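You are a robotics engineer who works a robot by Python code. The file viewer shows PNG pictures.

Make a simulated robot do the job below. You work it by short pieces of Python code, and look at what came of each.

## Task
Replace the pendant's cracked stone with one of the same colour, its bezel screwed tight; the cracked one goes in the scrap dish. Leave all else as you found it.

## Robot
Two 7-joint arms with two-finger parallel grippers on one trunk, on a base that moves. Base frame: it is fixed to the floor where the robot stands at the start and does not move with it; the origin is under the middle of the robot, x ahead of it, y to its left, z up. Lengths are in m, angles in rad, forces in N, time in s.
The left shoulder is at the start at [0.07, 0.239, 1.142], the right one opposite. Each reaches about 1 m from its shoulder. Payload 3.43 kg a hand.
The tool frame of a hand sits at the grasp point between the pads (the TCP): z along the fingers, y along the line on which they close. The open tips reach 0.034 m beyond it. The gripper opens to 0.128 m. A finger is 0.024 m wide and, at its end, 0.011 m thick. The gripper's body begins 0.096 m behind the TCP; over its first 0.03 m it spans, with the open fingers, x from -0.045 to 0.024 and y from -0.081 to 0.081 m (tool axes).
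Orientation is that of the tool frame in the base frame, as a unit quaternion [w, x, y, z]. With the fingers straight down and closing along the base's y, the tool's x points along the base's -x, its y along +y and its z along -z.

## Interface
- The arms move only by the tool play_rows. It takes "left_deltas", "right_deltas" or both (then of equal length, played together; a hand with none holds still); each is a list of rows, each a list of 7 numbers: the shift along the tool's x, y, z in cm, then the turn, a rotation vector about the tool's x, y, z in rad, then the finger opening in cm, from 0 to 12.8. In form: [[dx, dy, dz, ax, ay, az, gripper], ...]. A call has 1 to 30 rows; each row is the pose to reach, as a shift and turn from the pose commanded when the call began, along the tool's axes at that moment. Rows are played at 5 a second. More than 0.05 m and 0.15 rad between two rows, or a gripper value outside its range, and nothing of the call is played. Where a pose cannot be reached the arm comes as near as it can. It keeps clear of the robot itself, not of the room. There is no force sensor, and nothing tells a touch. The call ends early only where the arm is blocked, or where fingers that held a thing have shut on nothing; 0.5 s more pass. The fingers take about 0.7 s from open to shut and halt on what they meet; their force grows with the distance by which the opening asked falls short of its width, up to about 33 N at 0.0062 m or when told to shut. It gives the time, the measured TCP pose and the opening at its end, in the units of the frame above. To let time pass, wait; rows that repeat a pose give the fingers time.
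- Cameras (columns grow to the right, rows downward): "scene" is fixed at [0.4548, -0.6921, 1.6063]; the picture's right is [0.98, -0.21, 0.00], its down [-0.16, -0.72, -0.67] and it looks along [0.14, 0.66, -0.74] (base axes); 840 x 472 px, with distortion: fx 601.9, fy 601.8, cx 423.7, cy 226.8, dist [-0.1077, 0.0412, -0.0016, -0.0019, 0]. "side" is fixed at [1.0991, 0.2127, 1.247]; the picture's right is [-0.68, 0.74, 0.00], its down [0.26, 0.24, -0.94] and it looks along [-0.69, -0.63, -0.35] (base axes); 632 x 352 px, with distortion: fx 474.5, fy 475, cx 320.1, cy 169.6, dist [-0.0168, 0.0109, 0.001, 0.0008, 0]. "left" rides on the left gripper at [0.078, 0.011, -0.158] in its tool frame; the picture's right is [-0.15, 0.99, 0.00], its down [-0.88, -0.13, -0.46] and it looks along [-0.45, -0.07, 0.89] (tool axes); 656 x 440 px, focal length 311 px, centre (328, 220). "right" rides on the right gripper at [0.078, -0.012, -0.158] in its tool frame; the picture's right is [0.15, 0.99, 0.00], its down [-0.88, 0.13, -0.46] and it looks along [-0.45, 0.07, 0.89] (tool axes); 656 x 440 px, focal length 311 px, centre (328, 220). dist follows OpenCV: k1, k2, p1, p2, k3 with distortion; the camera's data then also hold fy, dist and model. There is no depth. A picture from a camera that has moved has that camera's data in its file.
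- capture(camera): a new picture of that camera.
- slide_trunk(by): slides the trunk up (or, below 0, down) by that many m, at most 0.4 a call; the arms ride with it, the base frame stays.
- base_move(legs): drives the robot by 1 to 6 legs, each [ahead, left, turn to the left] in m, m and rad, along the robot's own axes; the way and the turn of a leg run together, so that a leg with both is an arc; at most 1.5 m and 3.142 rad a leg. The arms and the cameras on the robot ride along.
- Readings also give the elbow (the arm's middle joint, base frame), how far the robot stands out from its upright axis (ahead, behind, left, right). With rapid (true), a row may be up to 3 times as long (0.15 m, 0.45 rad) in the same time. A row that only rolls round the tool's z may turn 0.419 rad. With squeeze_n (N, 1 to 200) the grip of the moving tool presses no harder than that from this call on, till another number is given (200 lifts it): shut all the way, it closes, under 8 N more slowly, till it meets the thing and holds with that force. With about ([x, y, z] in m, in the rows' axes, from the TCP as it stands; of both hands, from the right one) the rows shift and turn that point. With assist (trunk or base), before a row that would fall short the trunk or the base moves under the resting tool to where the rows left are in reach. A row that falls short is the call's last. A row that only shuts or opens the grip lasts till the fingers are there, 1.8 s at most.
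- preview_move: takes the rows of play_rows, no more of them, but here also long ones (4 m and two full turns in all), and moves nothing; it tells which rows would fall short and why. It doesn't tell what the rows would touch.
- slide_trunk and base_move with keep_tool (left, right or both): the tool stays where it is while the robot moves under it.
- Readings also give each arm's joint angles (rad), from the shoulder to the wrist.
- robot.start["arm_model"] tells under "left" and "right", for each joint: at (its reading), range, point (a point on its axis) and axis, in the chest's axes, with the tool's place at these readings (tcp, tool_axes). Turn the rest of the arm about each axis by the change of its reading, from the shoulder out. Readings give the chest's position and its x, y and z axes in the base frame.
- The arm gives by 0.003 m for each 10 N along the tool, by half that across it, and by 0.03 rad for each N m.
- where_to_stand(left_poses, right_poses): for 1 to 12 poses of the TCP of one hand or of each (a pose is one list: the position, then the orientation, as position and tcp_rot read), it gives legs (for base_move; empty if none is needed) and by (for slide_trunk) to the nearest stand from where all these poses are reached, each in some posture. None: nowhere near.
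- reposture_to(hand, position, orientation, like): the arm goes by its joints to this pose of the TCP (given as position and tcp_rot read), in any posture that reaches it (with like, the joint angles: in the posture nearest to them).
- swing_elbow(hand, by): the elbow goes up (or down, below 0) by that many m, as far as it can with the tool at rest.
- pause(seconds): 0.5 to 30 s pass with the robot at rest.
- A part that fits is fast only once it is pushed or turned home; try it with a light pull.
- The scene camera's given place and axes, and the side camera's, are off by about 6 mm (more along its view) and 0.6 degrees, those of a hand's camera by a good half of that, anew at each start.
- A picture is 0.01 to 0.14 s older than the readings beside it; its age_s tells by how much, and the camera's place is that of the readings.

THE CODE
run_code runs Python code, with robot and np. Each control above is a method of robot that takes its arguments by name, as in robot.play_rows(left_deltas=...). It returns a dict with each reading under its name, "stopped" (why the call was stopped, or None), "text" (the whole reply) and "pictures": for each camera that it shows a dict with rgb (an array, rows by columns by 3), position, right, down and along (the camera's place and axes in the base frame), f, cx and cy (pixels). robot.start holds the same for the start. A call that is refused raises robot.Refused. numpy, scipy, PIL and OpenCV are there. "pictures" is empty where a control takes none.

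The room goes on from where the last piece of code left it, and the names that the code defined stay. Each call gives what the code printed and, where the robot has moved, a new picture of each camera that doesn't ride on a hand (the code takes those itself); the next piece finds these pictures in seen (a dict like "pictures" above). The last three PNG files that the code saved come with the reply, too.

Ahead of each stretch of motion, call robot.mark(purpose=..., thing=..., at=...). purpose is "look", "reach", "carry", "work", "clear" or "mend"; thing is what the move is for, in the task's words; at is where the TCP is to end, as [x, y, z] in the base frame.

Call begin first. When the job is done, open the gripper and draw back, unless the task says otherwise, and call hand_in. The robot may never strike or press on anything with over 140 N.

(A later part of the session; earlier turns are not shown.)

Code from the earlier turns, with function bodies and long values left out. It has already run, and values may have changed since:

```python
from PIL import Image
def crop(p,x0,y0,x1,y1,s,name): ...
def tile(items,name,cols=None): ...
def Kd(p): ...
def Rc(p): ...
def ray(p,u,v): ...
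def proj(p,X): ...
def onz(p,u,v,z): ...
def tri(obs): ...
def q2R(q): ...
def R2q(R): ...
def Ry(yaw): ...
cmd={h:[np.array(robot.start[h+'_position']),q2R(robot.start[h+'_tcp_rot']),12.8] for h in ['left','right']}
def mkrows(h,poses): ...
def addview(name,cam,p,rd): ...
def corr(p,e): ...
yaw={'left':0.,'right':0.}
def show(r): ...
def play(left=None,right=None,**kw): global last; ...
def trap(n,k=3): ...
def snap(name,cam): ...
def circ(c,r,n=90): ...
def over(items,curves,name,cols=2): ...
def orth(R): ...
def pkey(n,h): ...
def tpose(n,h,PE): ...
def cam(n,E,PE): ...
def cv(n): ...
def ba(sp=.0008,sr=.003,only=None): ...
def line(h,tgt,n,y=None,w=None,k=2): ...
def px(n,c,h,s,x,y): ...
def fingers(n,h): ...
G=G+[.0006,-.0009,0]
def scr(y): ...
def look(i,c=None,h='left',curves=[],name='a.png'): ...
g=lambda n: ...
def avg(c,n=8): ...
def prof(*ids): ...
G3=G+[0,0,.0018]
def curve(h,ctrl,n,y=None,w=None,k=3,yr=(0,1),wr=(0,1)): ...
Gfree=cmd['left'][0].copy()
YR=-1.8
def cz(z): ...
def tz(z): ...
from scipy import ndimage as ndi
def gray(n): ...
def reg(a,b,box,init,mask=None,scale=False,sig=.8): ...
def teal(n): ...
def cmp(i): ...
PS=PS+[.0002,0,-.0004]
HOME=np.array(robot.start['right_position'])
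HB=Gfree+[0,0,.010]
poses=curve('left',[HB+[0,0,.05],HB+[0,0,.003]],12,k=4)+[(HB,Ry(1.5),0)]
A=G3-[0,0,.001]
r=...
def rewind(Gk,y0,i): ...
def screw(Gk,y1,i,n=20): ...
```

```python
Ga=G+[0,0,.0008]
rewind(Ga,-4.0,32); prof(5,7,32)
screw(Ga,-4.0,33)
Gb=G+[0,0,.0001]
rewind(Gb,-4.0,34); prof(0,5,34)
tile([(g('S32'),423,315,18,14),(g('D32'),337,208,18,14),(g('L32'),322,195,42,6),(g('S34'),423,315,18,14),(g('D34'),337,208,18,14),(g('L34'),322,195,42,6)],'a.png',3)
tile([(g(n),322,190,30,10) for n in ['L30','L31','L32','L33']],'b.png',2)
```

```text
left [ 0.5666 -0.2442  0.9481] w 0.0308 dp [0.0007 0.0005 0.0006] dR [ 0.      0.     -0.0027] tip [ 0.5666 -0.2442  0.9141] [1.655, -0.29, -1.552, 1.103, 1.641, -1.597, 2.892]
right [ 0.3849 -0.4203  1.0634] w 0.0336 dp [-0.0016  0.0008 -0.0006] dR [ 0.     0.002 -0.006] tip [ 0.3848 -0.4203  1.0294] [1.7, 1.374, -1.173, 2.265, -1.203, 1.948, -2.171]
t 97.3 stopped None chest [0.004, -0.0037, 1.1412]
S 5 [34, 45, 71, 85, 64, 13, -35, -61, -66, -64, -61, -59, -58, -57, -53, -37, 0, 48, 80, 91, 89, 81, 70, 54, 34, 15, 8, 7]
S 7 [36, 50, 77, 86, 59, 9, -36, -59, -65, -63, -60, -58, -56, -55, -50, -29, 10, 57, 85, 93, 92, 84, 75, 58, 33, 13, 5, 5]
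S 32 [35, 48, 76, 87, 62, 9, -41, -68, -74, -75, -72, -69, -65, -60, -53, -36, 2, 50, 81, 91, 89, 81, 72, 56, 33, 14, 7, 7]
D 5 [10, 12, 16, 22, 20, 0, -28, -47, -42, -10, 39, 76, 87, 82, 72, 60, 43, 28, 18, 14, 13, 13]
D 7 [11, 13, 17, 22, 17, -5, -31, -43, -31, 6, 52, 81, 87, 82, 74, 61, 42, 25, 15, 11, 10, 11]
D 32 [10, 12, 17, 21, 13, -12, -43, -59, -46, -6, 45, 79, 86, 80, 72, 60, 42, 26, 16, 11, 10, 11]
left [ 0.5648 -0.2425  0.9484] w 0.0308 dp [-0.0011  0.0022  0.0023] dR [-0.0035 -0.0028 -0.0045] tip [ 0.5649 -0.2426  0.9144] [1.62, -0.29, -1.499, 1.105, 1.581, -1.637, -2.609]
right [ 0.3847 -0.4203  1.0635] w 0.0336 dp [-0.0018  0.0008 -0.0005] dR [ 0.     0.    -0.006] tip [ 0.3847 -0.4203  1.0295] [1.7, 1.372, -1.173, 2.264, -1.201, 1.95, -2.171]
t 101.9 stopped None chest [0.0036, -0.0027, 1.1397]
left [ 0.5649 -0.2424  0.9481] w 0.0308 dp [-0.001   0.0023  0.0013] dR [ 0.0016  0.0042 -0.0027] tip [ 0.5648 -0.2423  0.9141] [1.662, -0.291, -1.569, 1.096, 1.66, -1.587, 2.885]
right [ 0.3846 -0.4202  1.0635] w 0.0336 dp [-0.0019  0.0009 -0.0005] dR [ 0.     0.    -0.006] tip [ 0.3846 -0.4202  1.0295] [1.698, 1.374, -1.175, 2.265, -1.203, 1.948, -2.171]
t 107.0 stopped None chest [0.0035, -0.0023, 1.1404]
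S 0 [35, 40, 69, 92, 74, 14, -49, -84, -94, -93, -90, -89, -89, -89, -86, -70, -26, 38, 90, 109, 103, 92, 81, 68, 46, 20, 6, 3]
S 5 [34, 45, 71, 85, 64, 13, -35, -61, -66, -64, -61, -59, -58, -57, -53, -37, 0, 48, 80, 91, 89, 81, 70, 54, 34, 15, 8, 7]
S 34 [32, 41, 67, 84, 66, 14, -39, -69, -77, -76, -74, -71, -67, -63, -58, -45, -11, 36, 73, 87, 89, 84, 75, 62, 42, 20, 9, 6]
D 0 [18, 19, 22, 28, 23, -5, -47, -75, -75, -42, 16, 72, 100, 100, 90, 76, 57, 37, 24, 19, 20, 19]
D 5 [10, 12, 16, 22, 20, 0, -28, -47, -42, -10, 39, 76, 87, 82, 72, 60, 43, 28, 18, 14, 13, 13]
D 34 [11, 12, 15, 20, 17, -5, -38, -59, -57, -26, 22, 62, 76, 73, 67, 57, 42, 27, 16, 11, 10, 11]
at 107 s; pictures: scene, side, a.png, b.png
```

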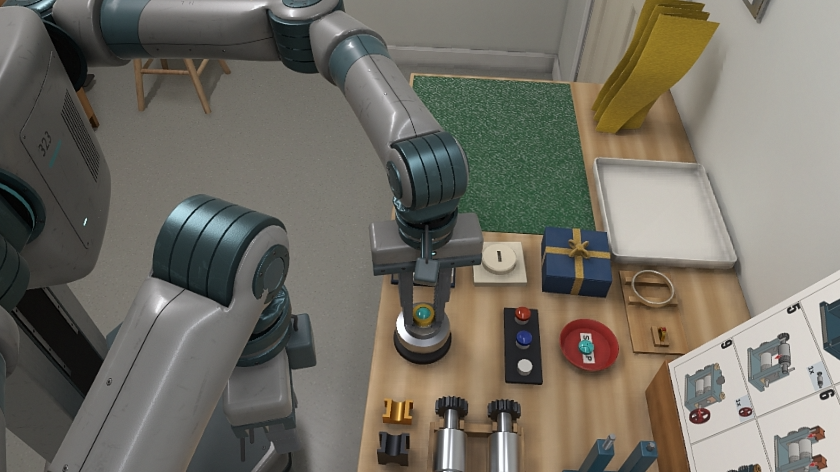

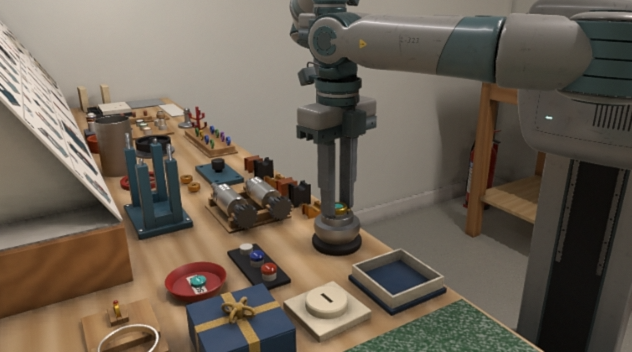

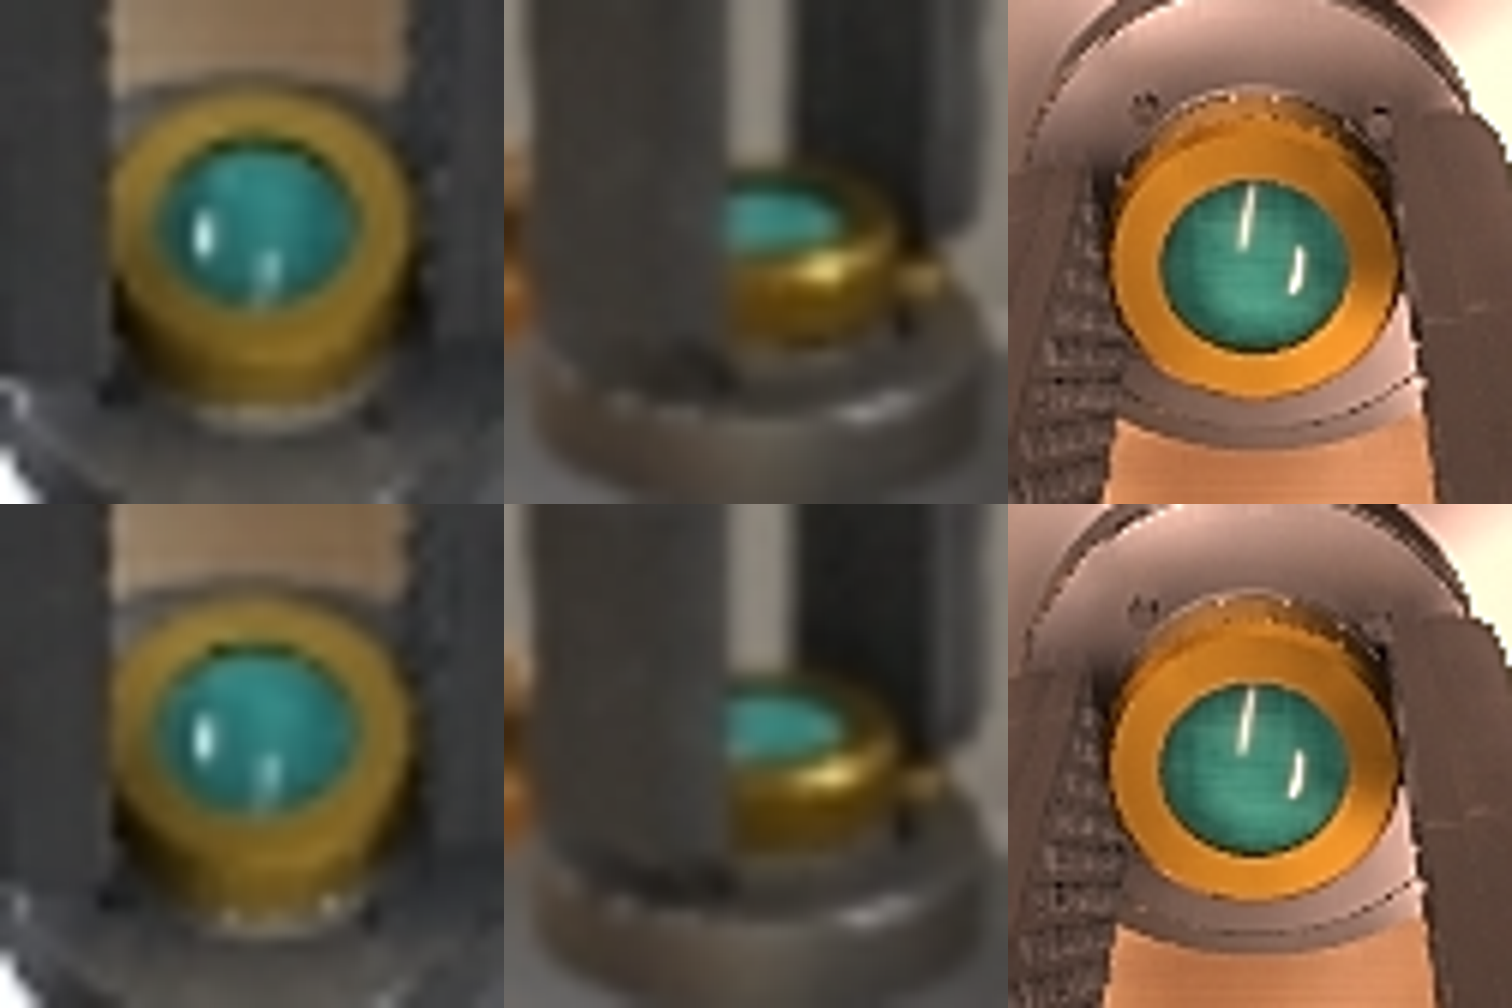

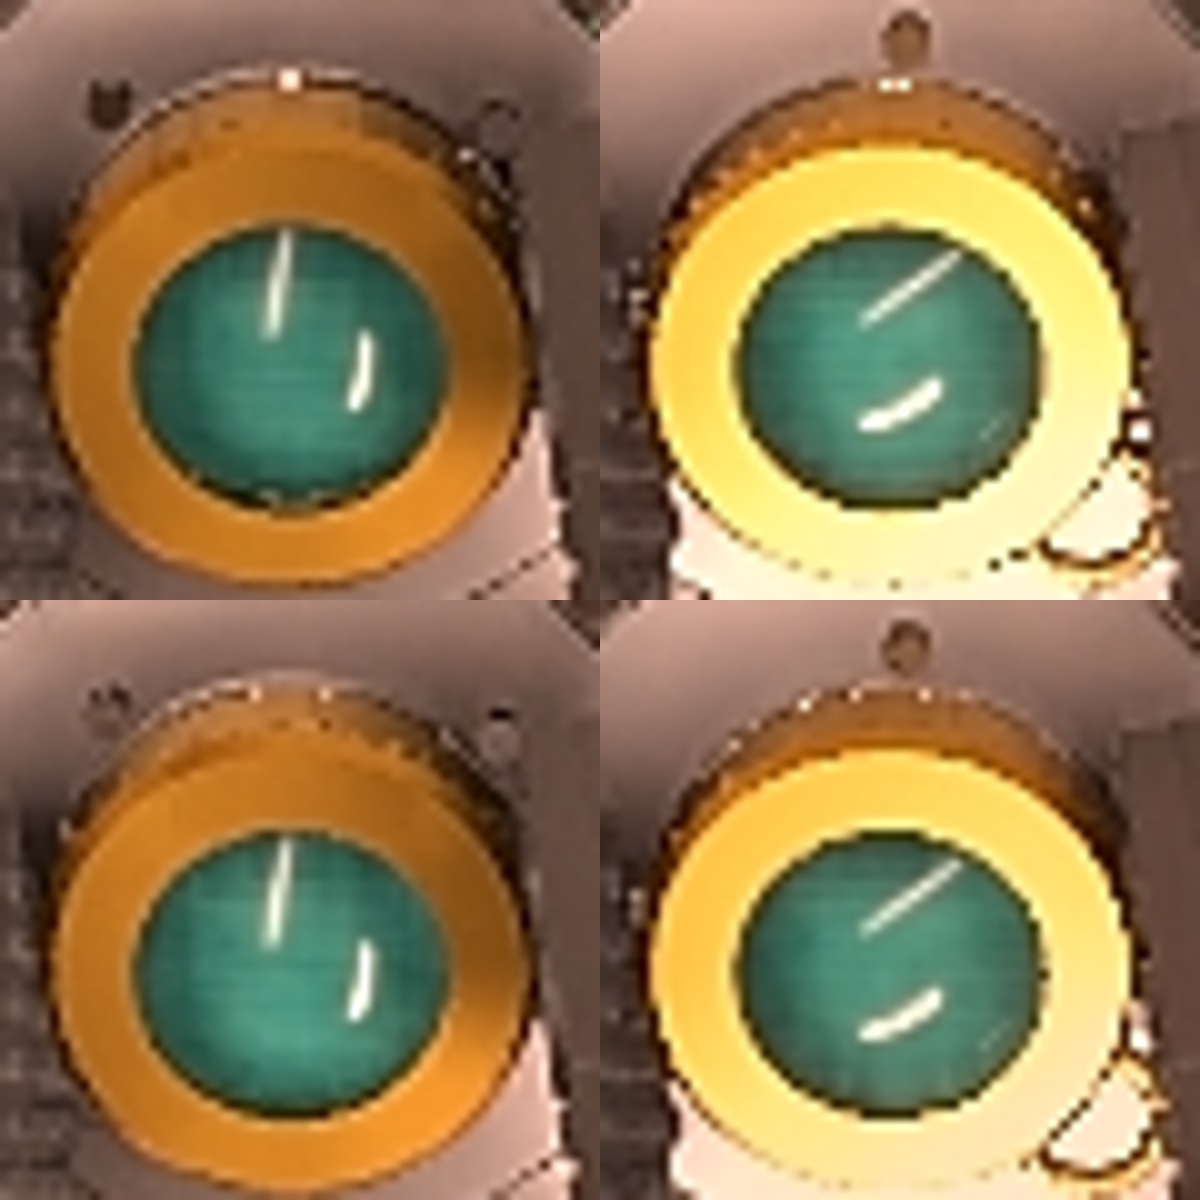

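```python
Ge=Gb-[0,0,.0007]
robot.mark(purpose='work',thing="pendant's bezel",at=list(map(float,Ge)))
r=play(left=line('left',Ge,10,y=-0.7,k=3)); look(35)
r=play(left=line('left',Ge,6,y=-1.45,k=2)); look(36)
print(r['text'])
tile([(g(n),322,190,30,10) for n in ['L35','L36']],'b.png',2)
Image.fromarray(np.vstack([g('L35')['rgb'],g('L36')['rgb']])).save('c.png')
```

```text
left [ 0.5664 -0.2442  0.948 ] w 0.0313 dp [0.0005 0.0005 0.0019] dR [ 0.0012 -0.0026 -0.0023] tip [ 0.5665 -0.2442  0.914 ] [1.625, -0.291, -1.513, 1.1, 1.593, -1.628, 0.693]
right [ 0.3847 -0.4202  1.0635] w 0.0336 dp [-0.0018  0.0009 -0.0005] dR [ 0.     0.    -0.006] tip [ 0.3847 -0.4202  1.0295] [1.696, 1.375, -1.175, 2.265, -1.204, 1.946, -2.173]
t 109.5 stopped None chest [0.0042, -0.0032, 1.143]
left [ 0.5663 -0.2442  0.9479] w 0.0309 dp [0.0004 0.0005 0.0018] dR [0.0028 0.0002 0.0108] tip [ 0.5663 -0.2441  0.9139] [1.625, -0.293, -1.51, 1.098, 1.592, -1.635, -0.042]
right [ 0.3848 -0.4202  1.0635] w 0.0336 dp [-0.0017  0.0009 -0.0005] dR [ 0.     0.    -0.006] tip [ 0.3848 -0.4202  1.0295] [1.7, 1.374, -1.173, 2.264, -1.201, 1.95, -2.171]
t 111.1 stopped None chest [0.0041, -0.0031, 1.1412]
t: 111.1
left_position: [0.5663, -0.2442, 0.9479]
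left_tcp_rot: [-0.001, 0.659, 0.752, 0.001]
left_width: 0.0309
left_joint angles: [1.625, -0.293, -1.51, 1.098, 1.592, -1.635, -0.042]
left_elbow: [0.4698, 0.0856, 1.1647]
right_position: [0.3848, -0.4202, 1.0635]
right_tcp_rot: [0.0, 0.003, 1.0, 0.0]
right_width: 0.0336
right_joint angles: [1.7, 1.374, -1.173, 2.264, -1.201, 1.95, -2.171]
right_elbow: [0.1812, -0.654, 1.169]
left joints allow a turn about the tool's z of: [2.793, -3.142]
trunk travel left (down, up): [-0.622, 0.318]
robot x, y, heading: [0.0025, 0.0002, -0.0]
stands out: [0.633, 0.299, 0.311, 0.734]
chest position: [0.0041, -0.0031, 1.1412]
chest axes: [[1.0, 0.0001, -0.0036], [-0.0001, 1.0, 0.0027], [0.0036, -0.0027, 1.0]]
at 111 s; pictures: scene, side, a.png, b.png, c.png
```

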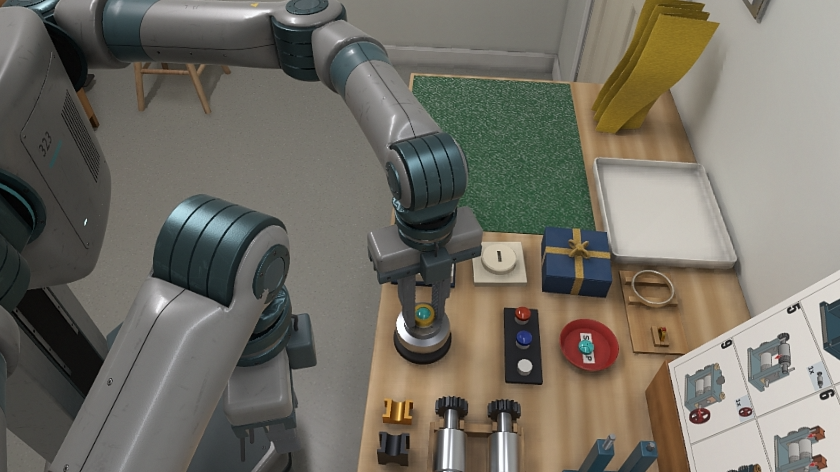

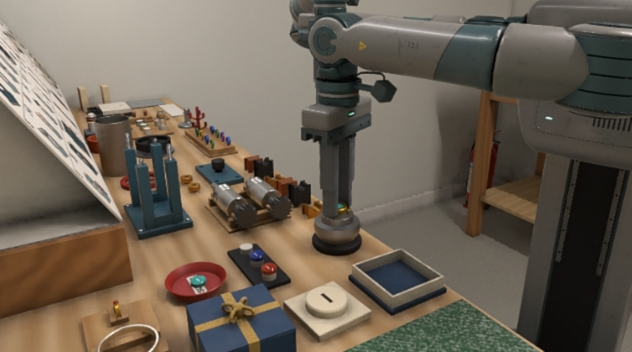

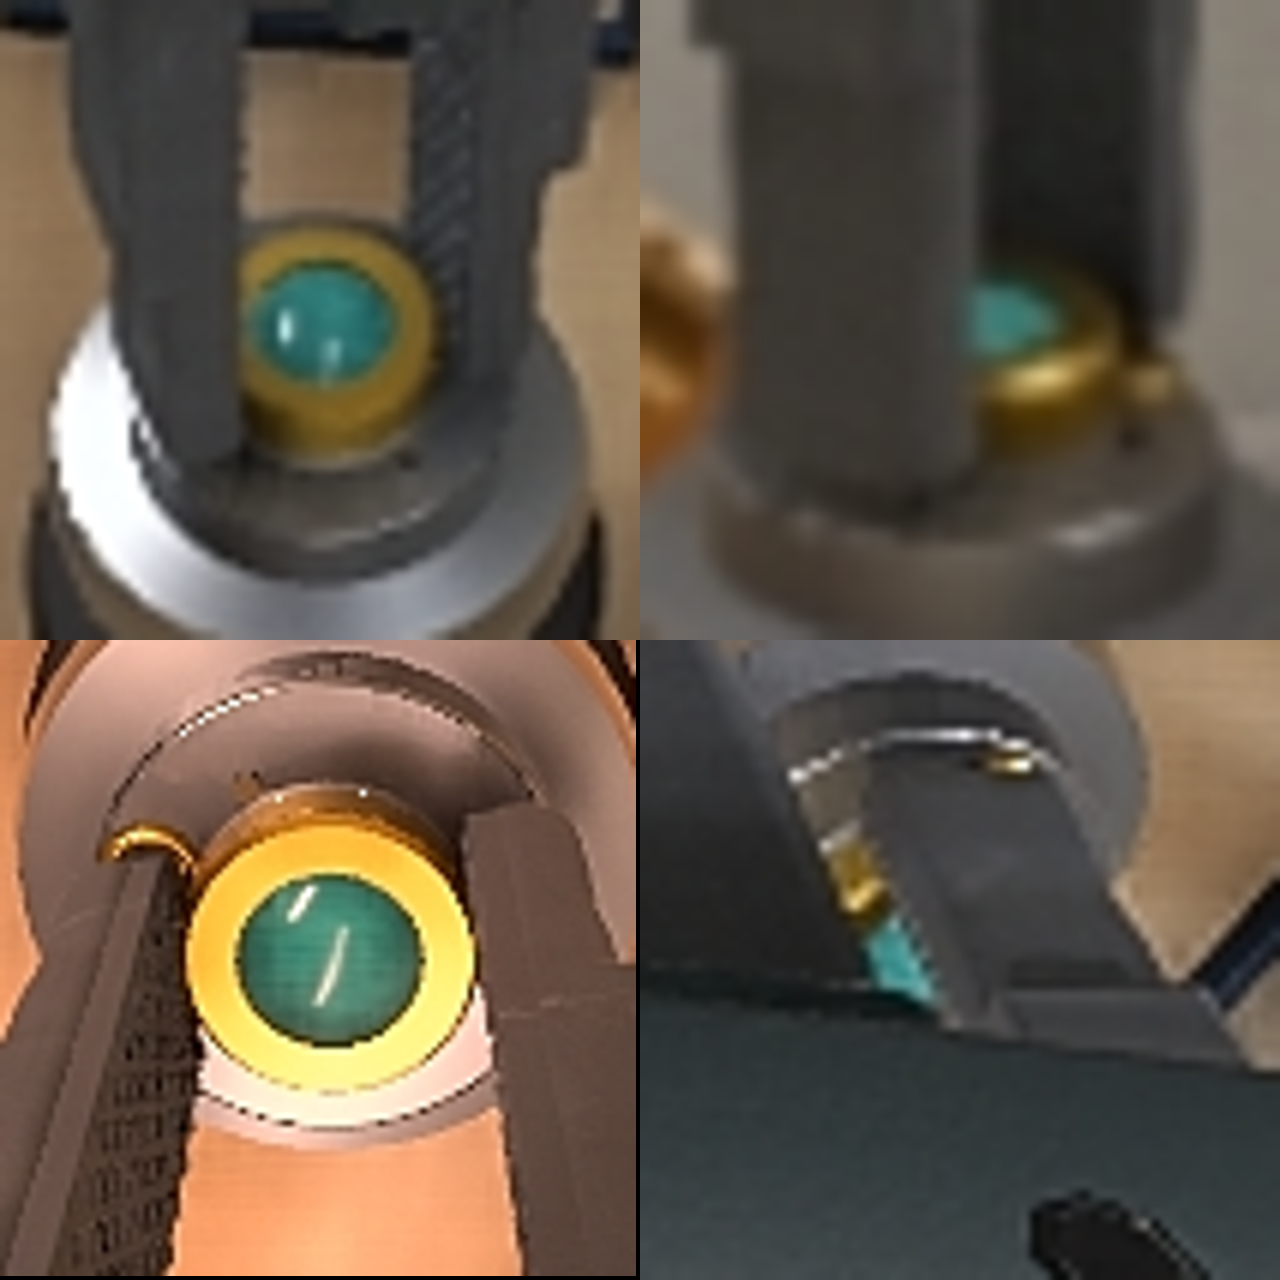

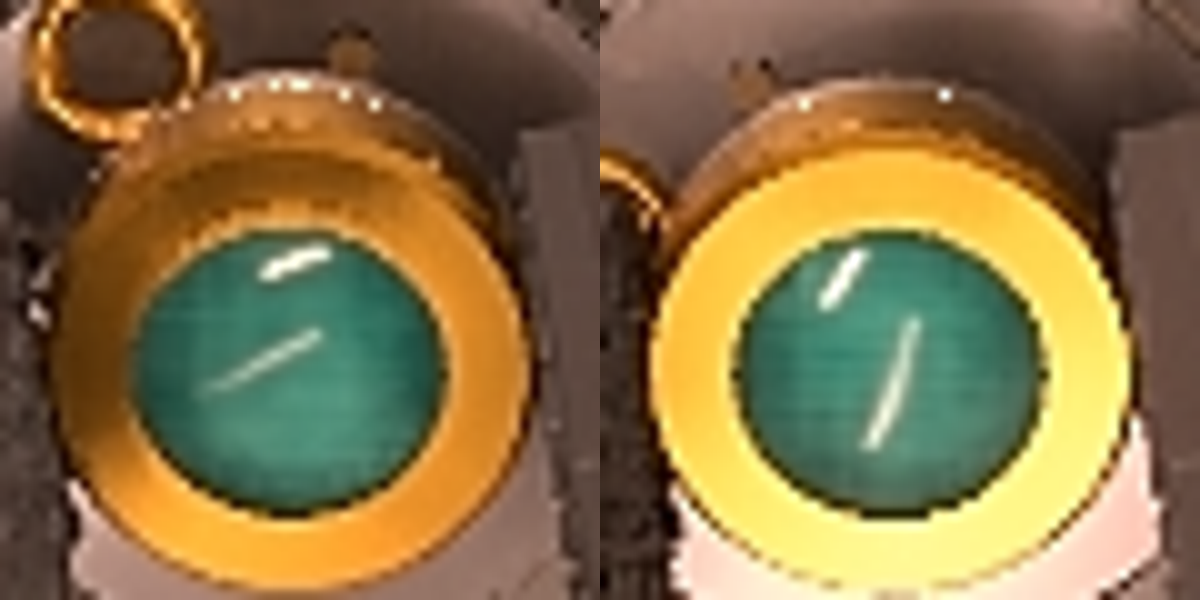

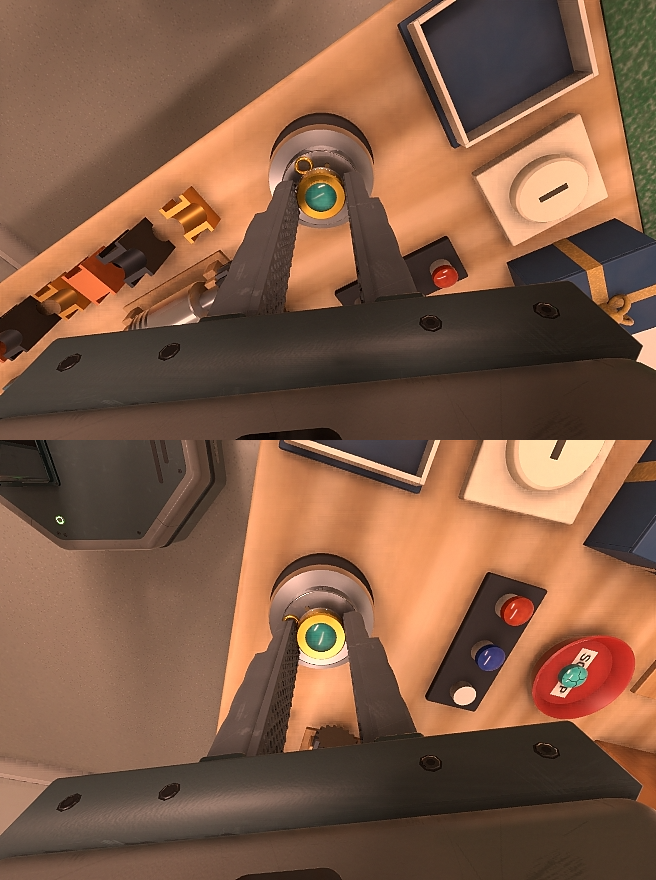

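```python
robot.mark(purpose='work',thing="pendant's bezel",at=list(map(float,Ge)))
r=play(left=line('left',Ge,4,y=-1.8,k=2)); look(37)
prof(0,34,36,37)
tile([(g(n),322,190,30,10) for n in ['L36','L37']],'b.png',2)
```

```text
left [ 0.5664 -0.241   0.9483] w 0.0309 dp [0.0005 0.0037 0.0022] dR [0.     0.     0.0082] tip [ 0.5664 -0.241   0.9143] [1.625, -0.29, -1.513, 1.103, 1.595, -1.628, -0.396]
right [ 0.3848 -0.4202  1.0634] w 0.0336 dp [-0.0017  0.0009 -0.0006] dR [ 0.     0.002 -0.006] tip [ 0.3847 -0.4202  1.0294] [1.698, 1.375, -1.175, 2.265, -1.203, 1.948, -2.173]
t 112.4 stopped None chest [0.0031, -0.0029, 1.1409]
S 0 [35, 40, 69, 92, 74, 14, -49, -84, -94, -93, -90, -89, -89, -89, -86, -70, -26, 38, 90, 109, 103, 92, 81, 68, 46, 20, 6, 3]
S 34 [32, 41, 67, 84, 66, 14, -39, -69, -77, -76, -74, -71, -67, -63, -58, -45, -11, 36, 73, 87, 89, 84, 75, 62, 42, 20, 9, 6]
S 36 [30, 36, 63, 84, 70, 21, -32, -62, -72, -72, -71, -68, -65, -61, -57, -46, -15, 31, 69, 86, 87, 83, 75, 65, 44, 22, 10, 9]
S 37 [30, 37, 64, 84, 70, 20, -33, -62, -69, -69, -66, -63, -59, -55, -52, -42, -13, 30, 66, 83, 86, 83, 76, 65, 43, 21, 9, 8]
D 0 [18, 19, 22, 28, 23, -5, -47, -75, -75, -42, 16, 72, 100, 100, 90, 76, 57, 37, 24, 19, 20, 19]
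D 34 [11, 12, 15, 20, 17, -5, -38, -59, -57, -26, 22, 62, 76, 73, 67, 57, 42, 27, 16, 11, 10, 11]
D 36 [3, 3, 6, 8, 6, -8, -29, -42, -40, -21, 13, 44, 55, 49, 40, 33, 25, 18, 14, 13, 14, 15]
D 37 [17, 18, 20, 23, 19, -1, -32, -52, -51, -23, 22, 63, 80, 78, 70, 60, 46, 30, 20, 17, 17, 17]
at 112 s; pictures: scene, side, a.png, b.png
```

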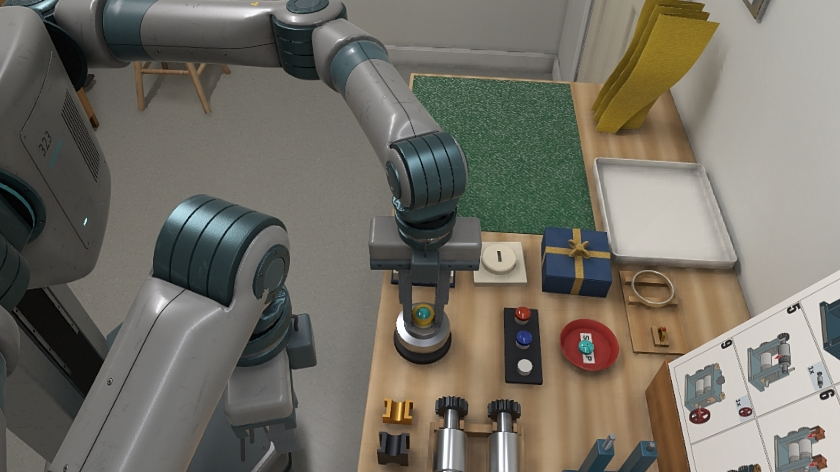

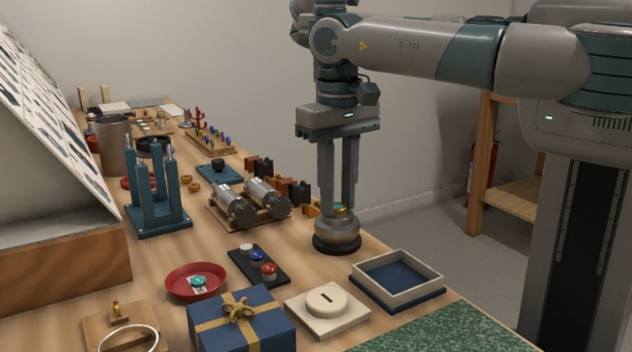

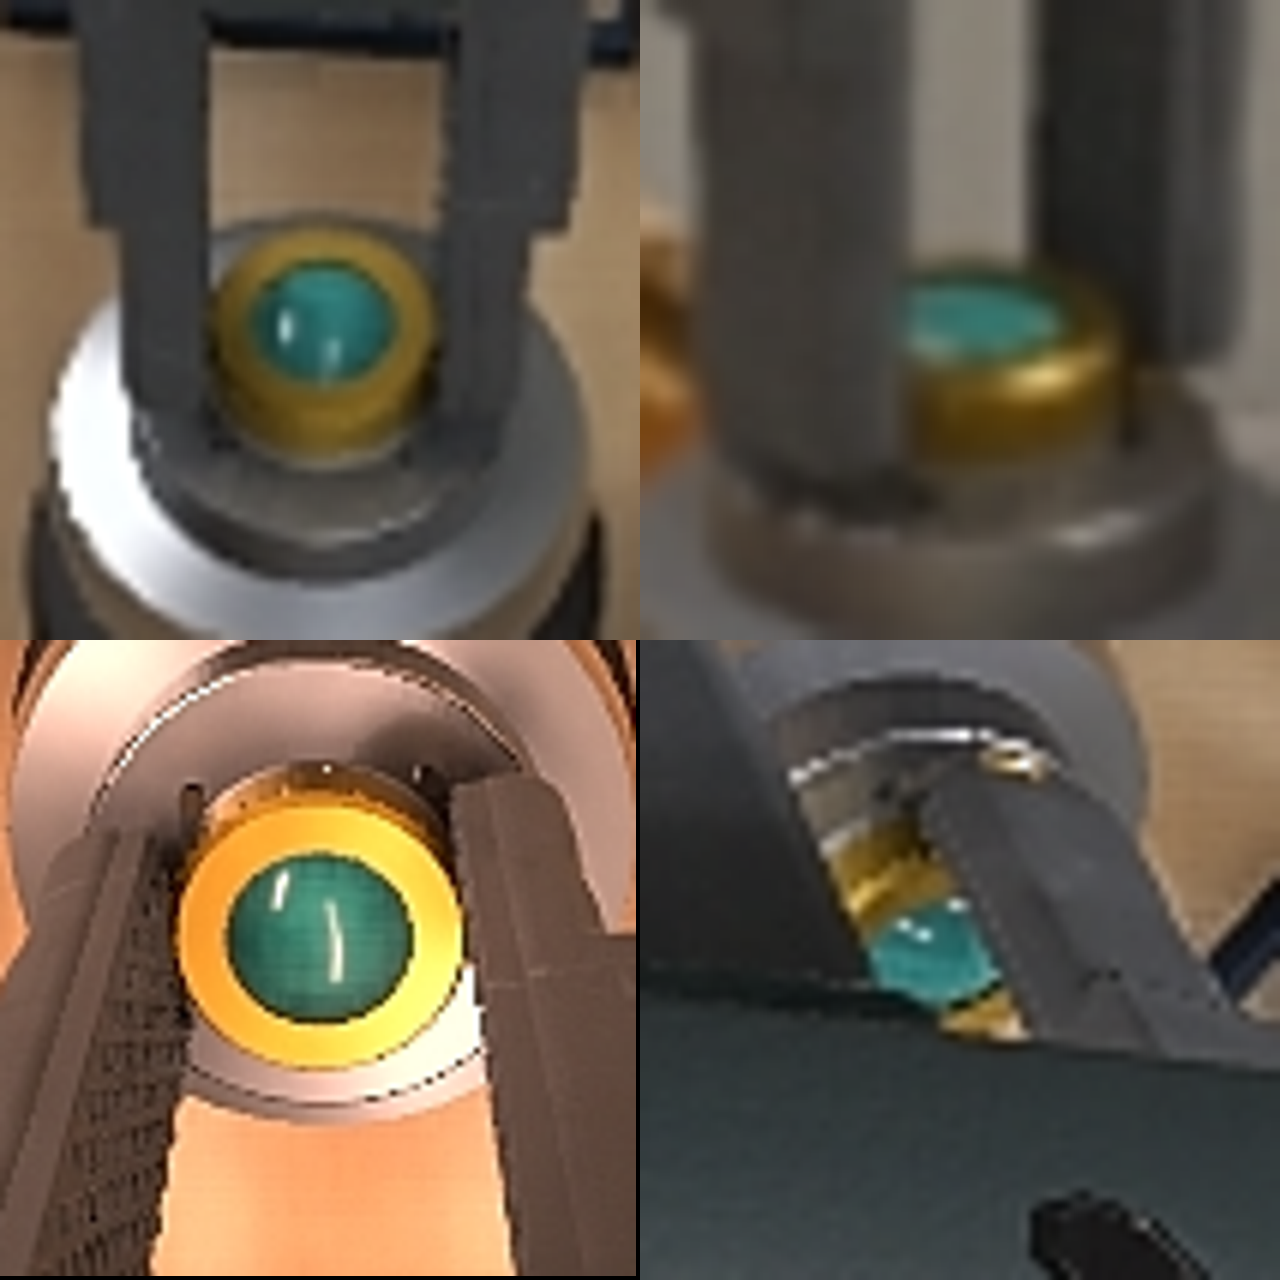

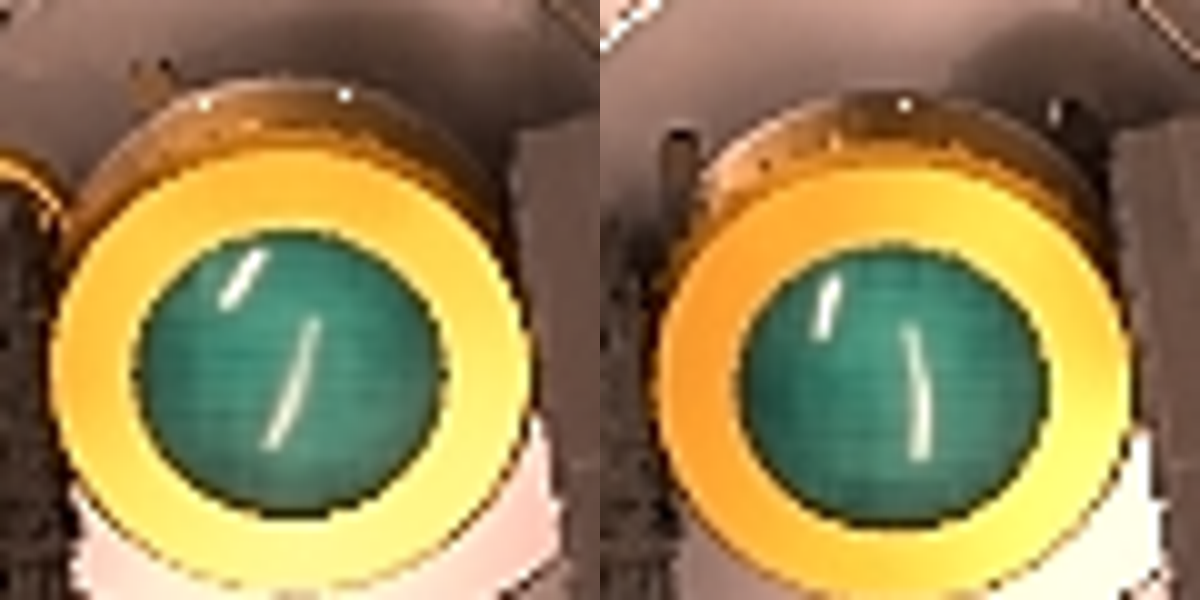

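```python
END=np.array([0.60,-0.08,1.11])
robot.mark(purpose='clear',thing="pendant's bezel",at=list(map(float,END)))
cmd['left'][2]=4.8
poses=[(Ge,Ry(-1.8),4.8)]+curve('left',[Ge+[0,0,.03],Ge+[0,0,.09],END],11,k=4)
r=play(left=poses)
look(38); prof(0,38)
tile([(g('S0'),423,315,18,14),(g('D0'),337,208,18,14),(g('S38'),587,346,18,14),(g('S38'),423,315,18,14),(g('D38'),337,208,18,14),(g('R38'),442,306,18,14)],'a.png',3)
def gold(n): a=g(n)['rgb'].astype(float); return a[...,0]-a[...,2]
print(reg(gold('D0'),gold('D38'),(325,200,350,218),(0,0),mask=lambda x,y:(y>=209)|(abs(x-336.7)>7)))
print(reg(gold('S0'),gold('S38'),(408,300,440,331),(0,0),mask=lambda x,y:((x-423)/8.5)**2+((y-312.7)/7.5)**2>1))
d=np.abs(ndi.gaussian_filter(gray('S0'),1)-ndi.gaussian_filter(gray('S38'),1))
Image.fromarray(np.clip(d*5,0,255).astype(np.uint8)).save('b.png')
```

```text
left [ 0.5989 -0.0793  1.1101] w 0.0475 dp [-0.0011  0.0007  0.0001] dR [ 0.0016  0.0012 -0.0018] tip [ 0.5989 -0.0792  1.0761] [1.854, 0.058, -1.419, 1.323, 1.808, -1.796, -0.487]
right [ 0.3847 -0.4201  1.0636] w 0.0336 dp [-0.0018  0.001  -0.0004] dR [ 0.     0.    -0.006] tip [ 0.3847 -0.4201  1.0296] [1.696, 1.377, -1.175, 2.264, -1.204, 1.946, -2.176]
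t 115.5 stopped None chest [0.0053, -0.0024, 1.1412]
S 0 [35, 40, 69, 92, 74, 14, -49, -84, -94, -93, -90, -89, -89, -89, -86, -70, -26, 38, 90, 109, 103, 92, 81, 68, 46, 20, 6, 3]
S 38 [35, 40, 69, 92, 73, 11, -55, -93, -104, -106, -105, -102, -98, -93, -88, -74, -31, 35, 89, 108, 104, 93, 81, 68, 46, 21, 6, 3]
D 0 [18, 19, 22, 28, 23, -5, -47, -75, -75, -42, 16, 72, 100, 100, 90, 76, 57, 37, 24, 19, 20, 19]
D 38 [17, 18, 22, 27, 20, -13, -57, -85, -83, -46, 14, 70, 98, 98, 88, 74, 55, 36, 23, 18, 17, 16]
[-0.0094 -0.0226  1.0272 -0.3874  0.    ]
[-0.0061 -0.0047  0.9954  0.3786  0.    ]
at 116 s; pictures: scene, side, a.png, b.png
```

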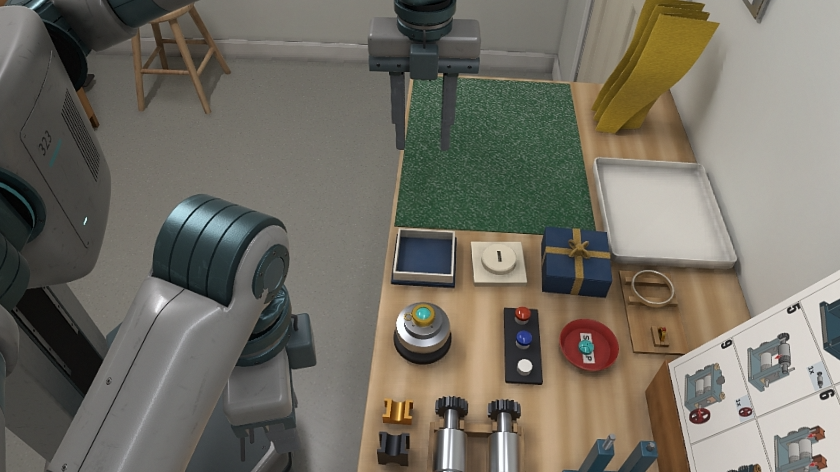

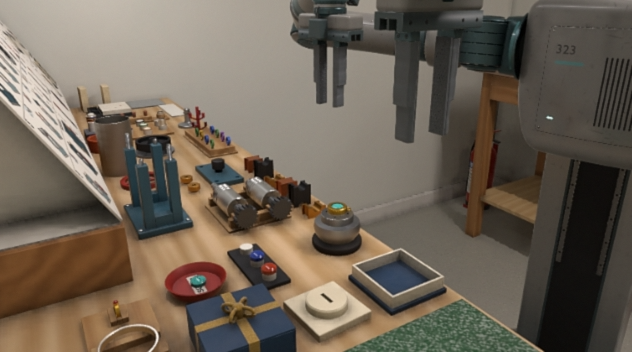

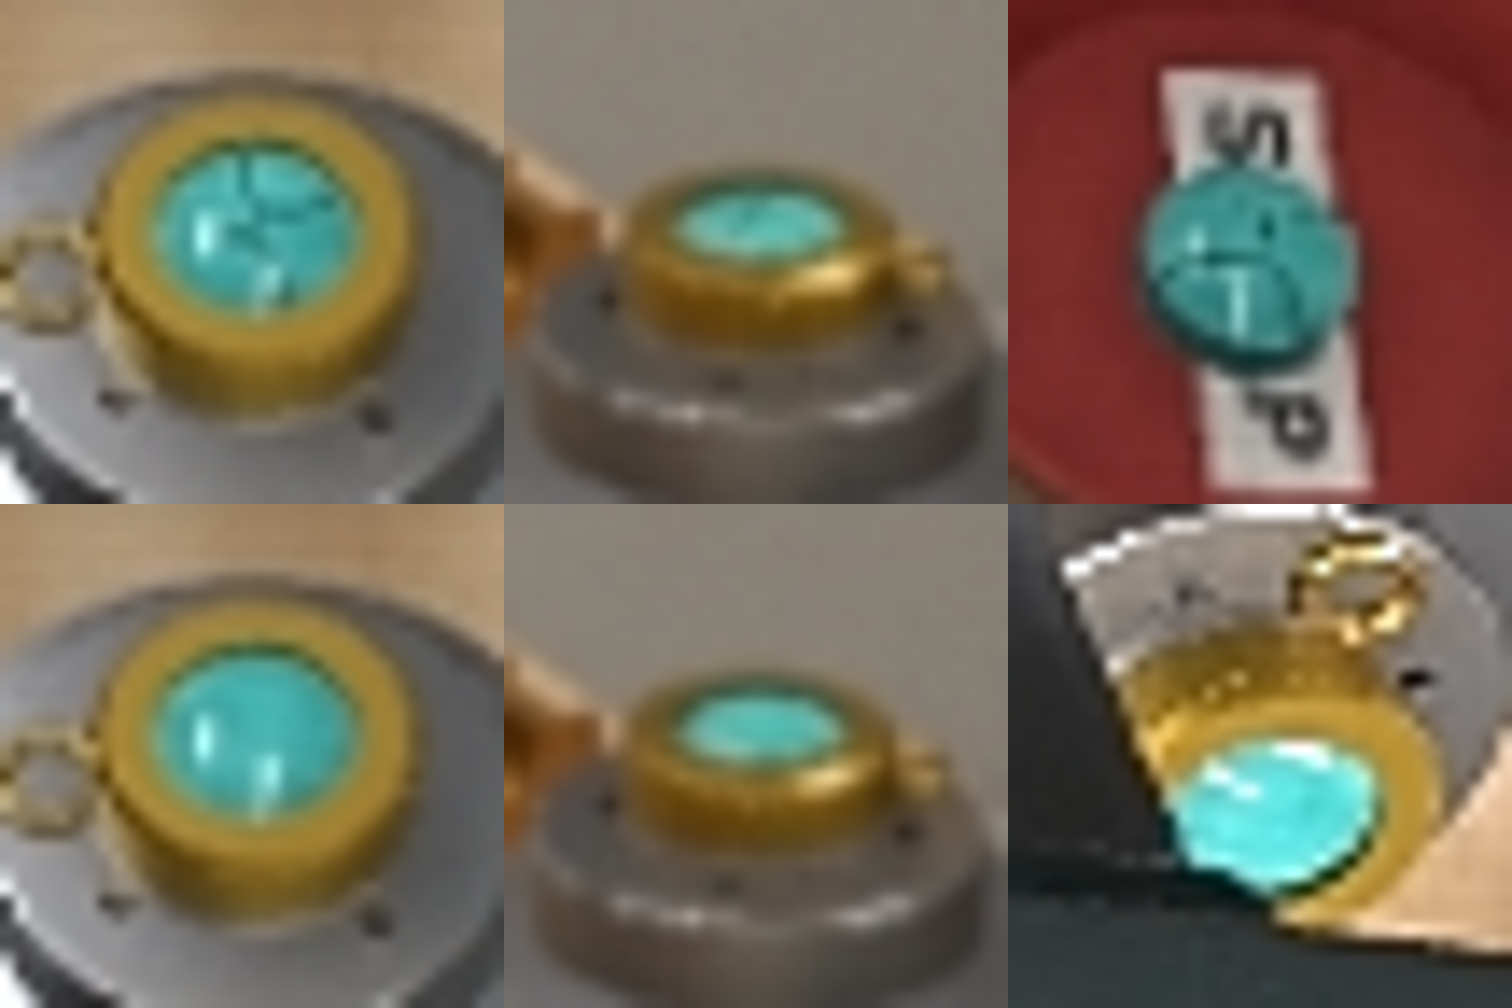

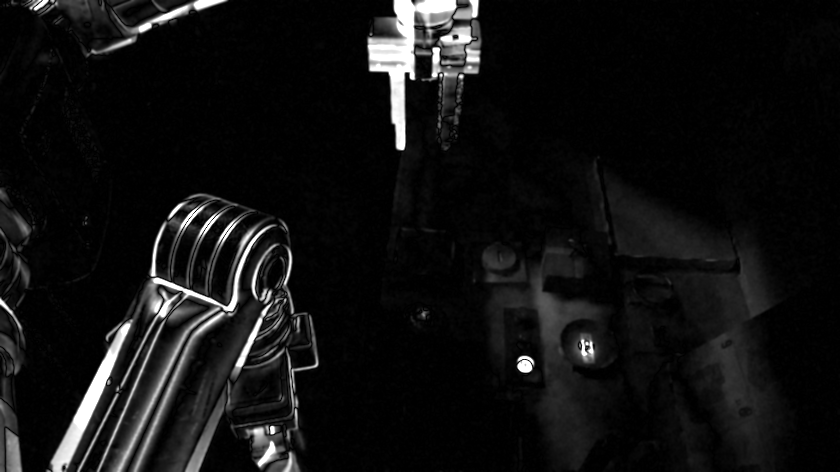

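Request:
hand_in()

```text
Handed in.
```

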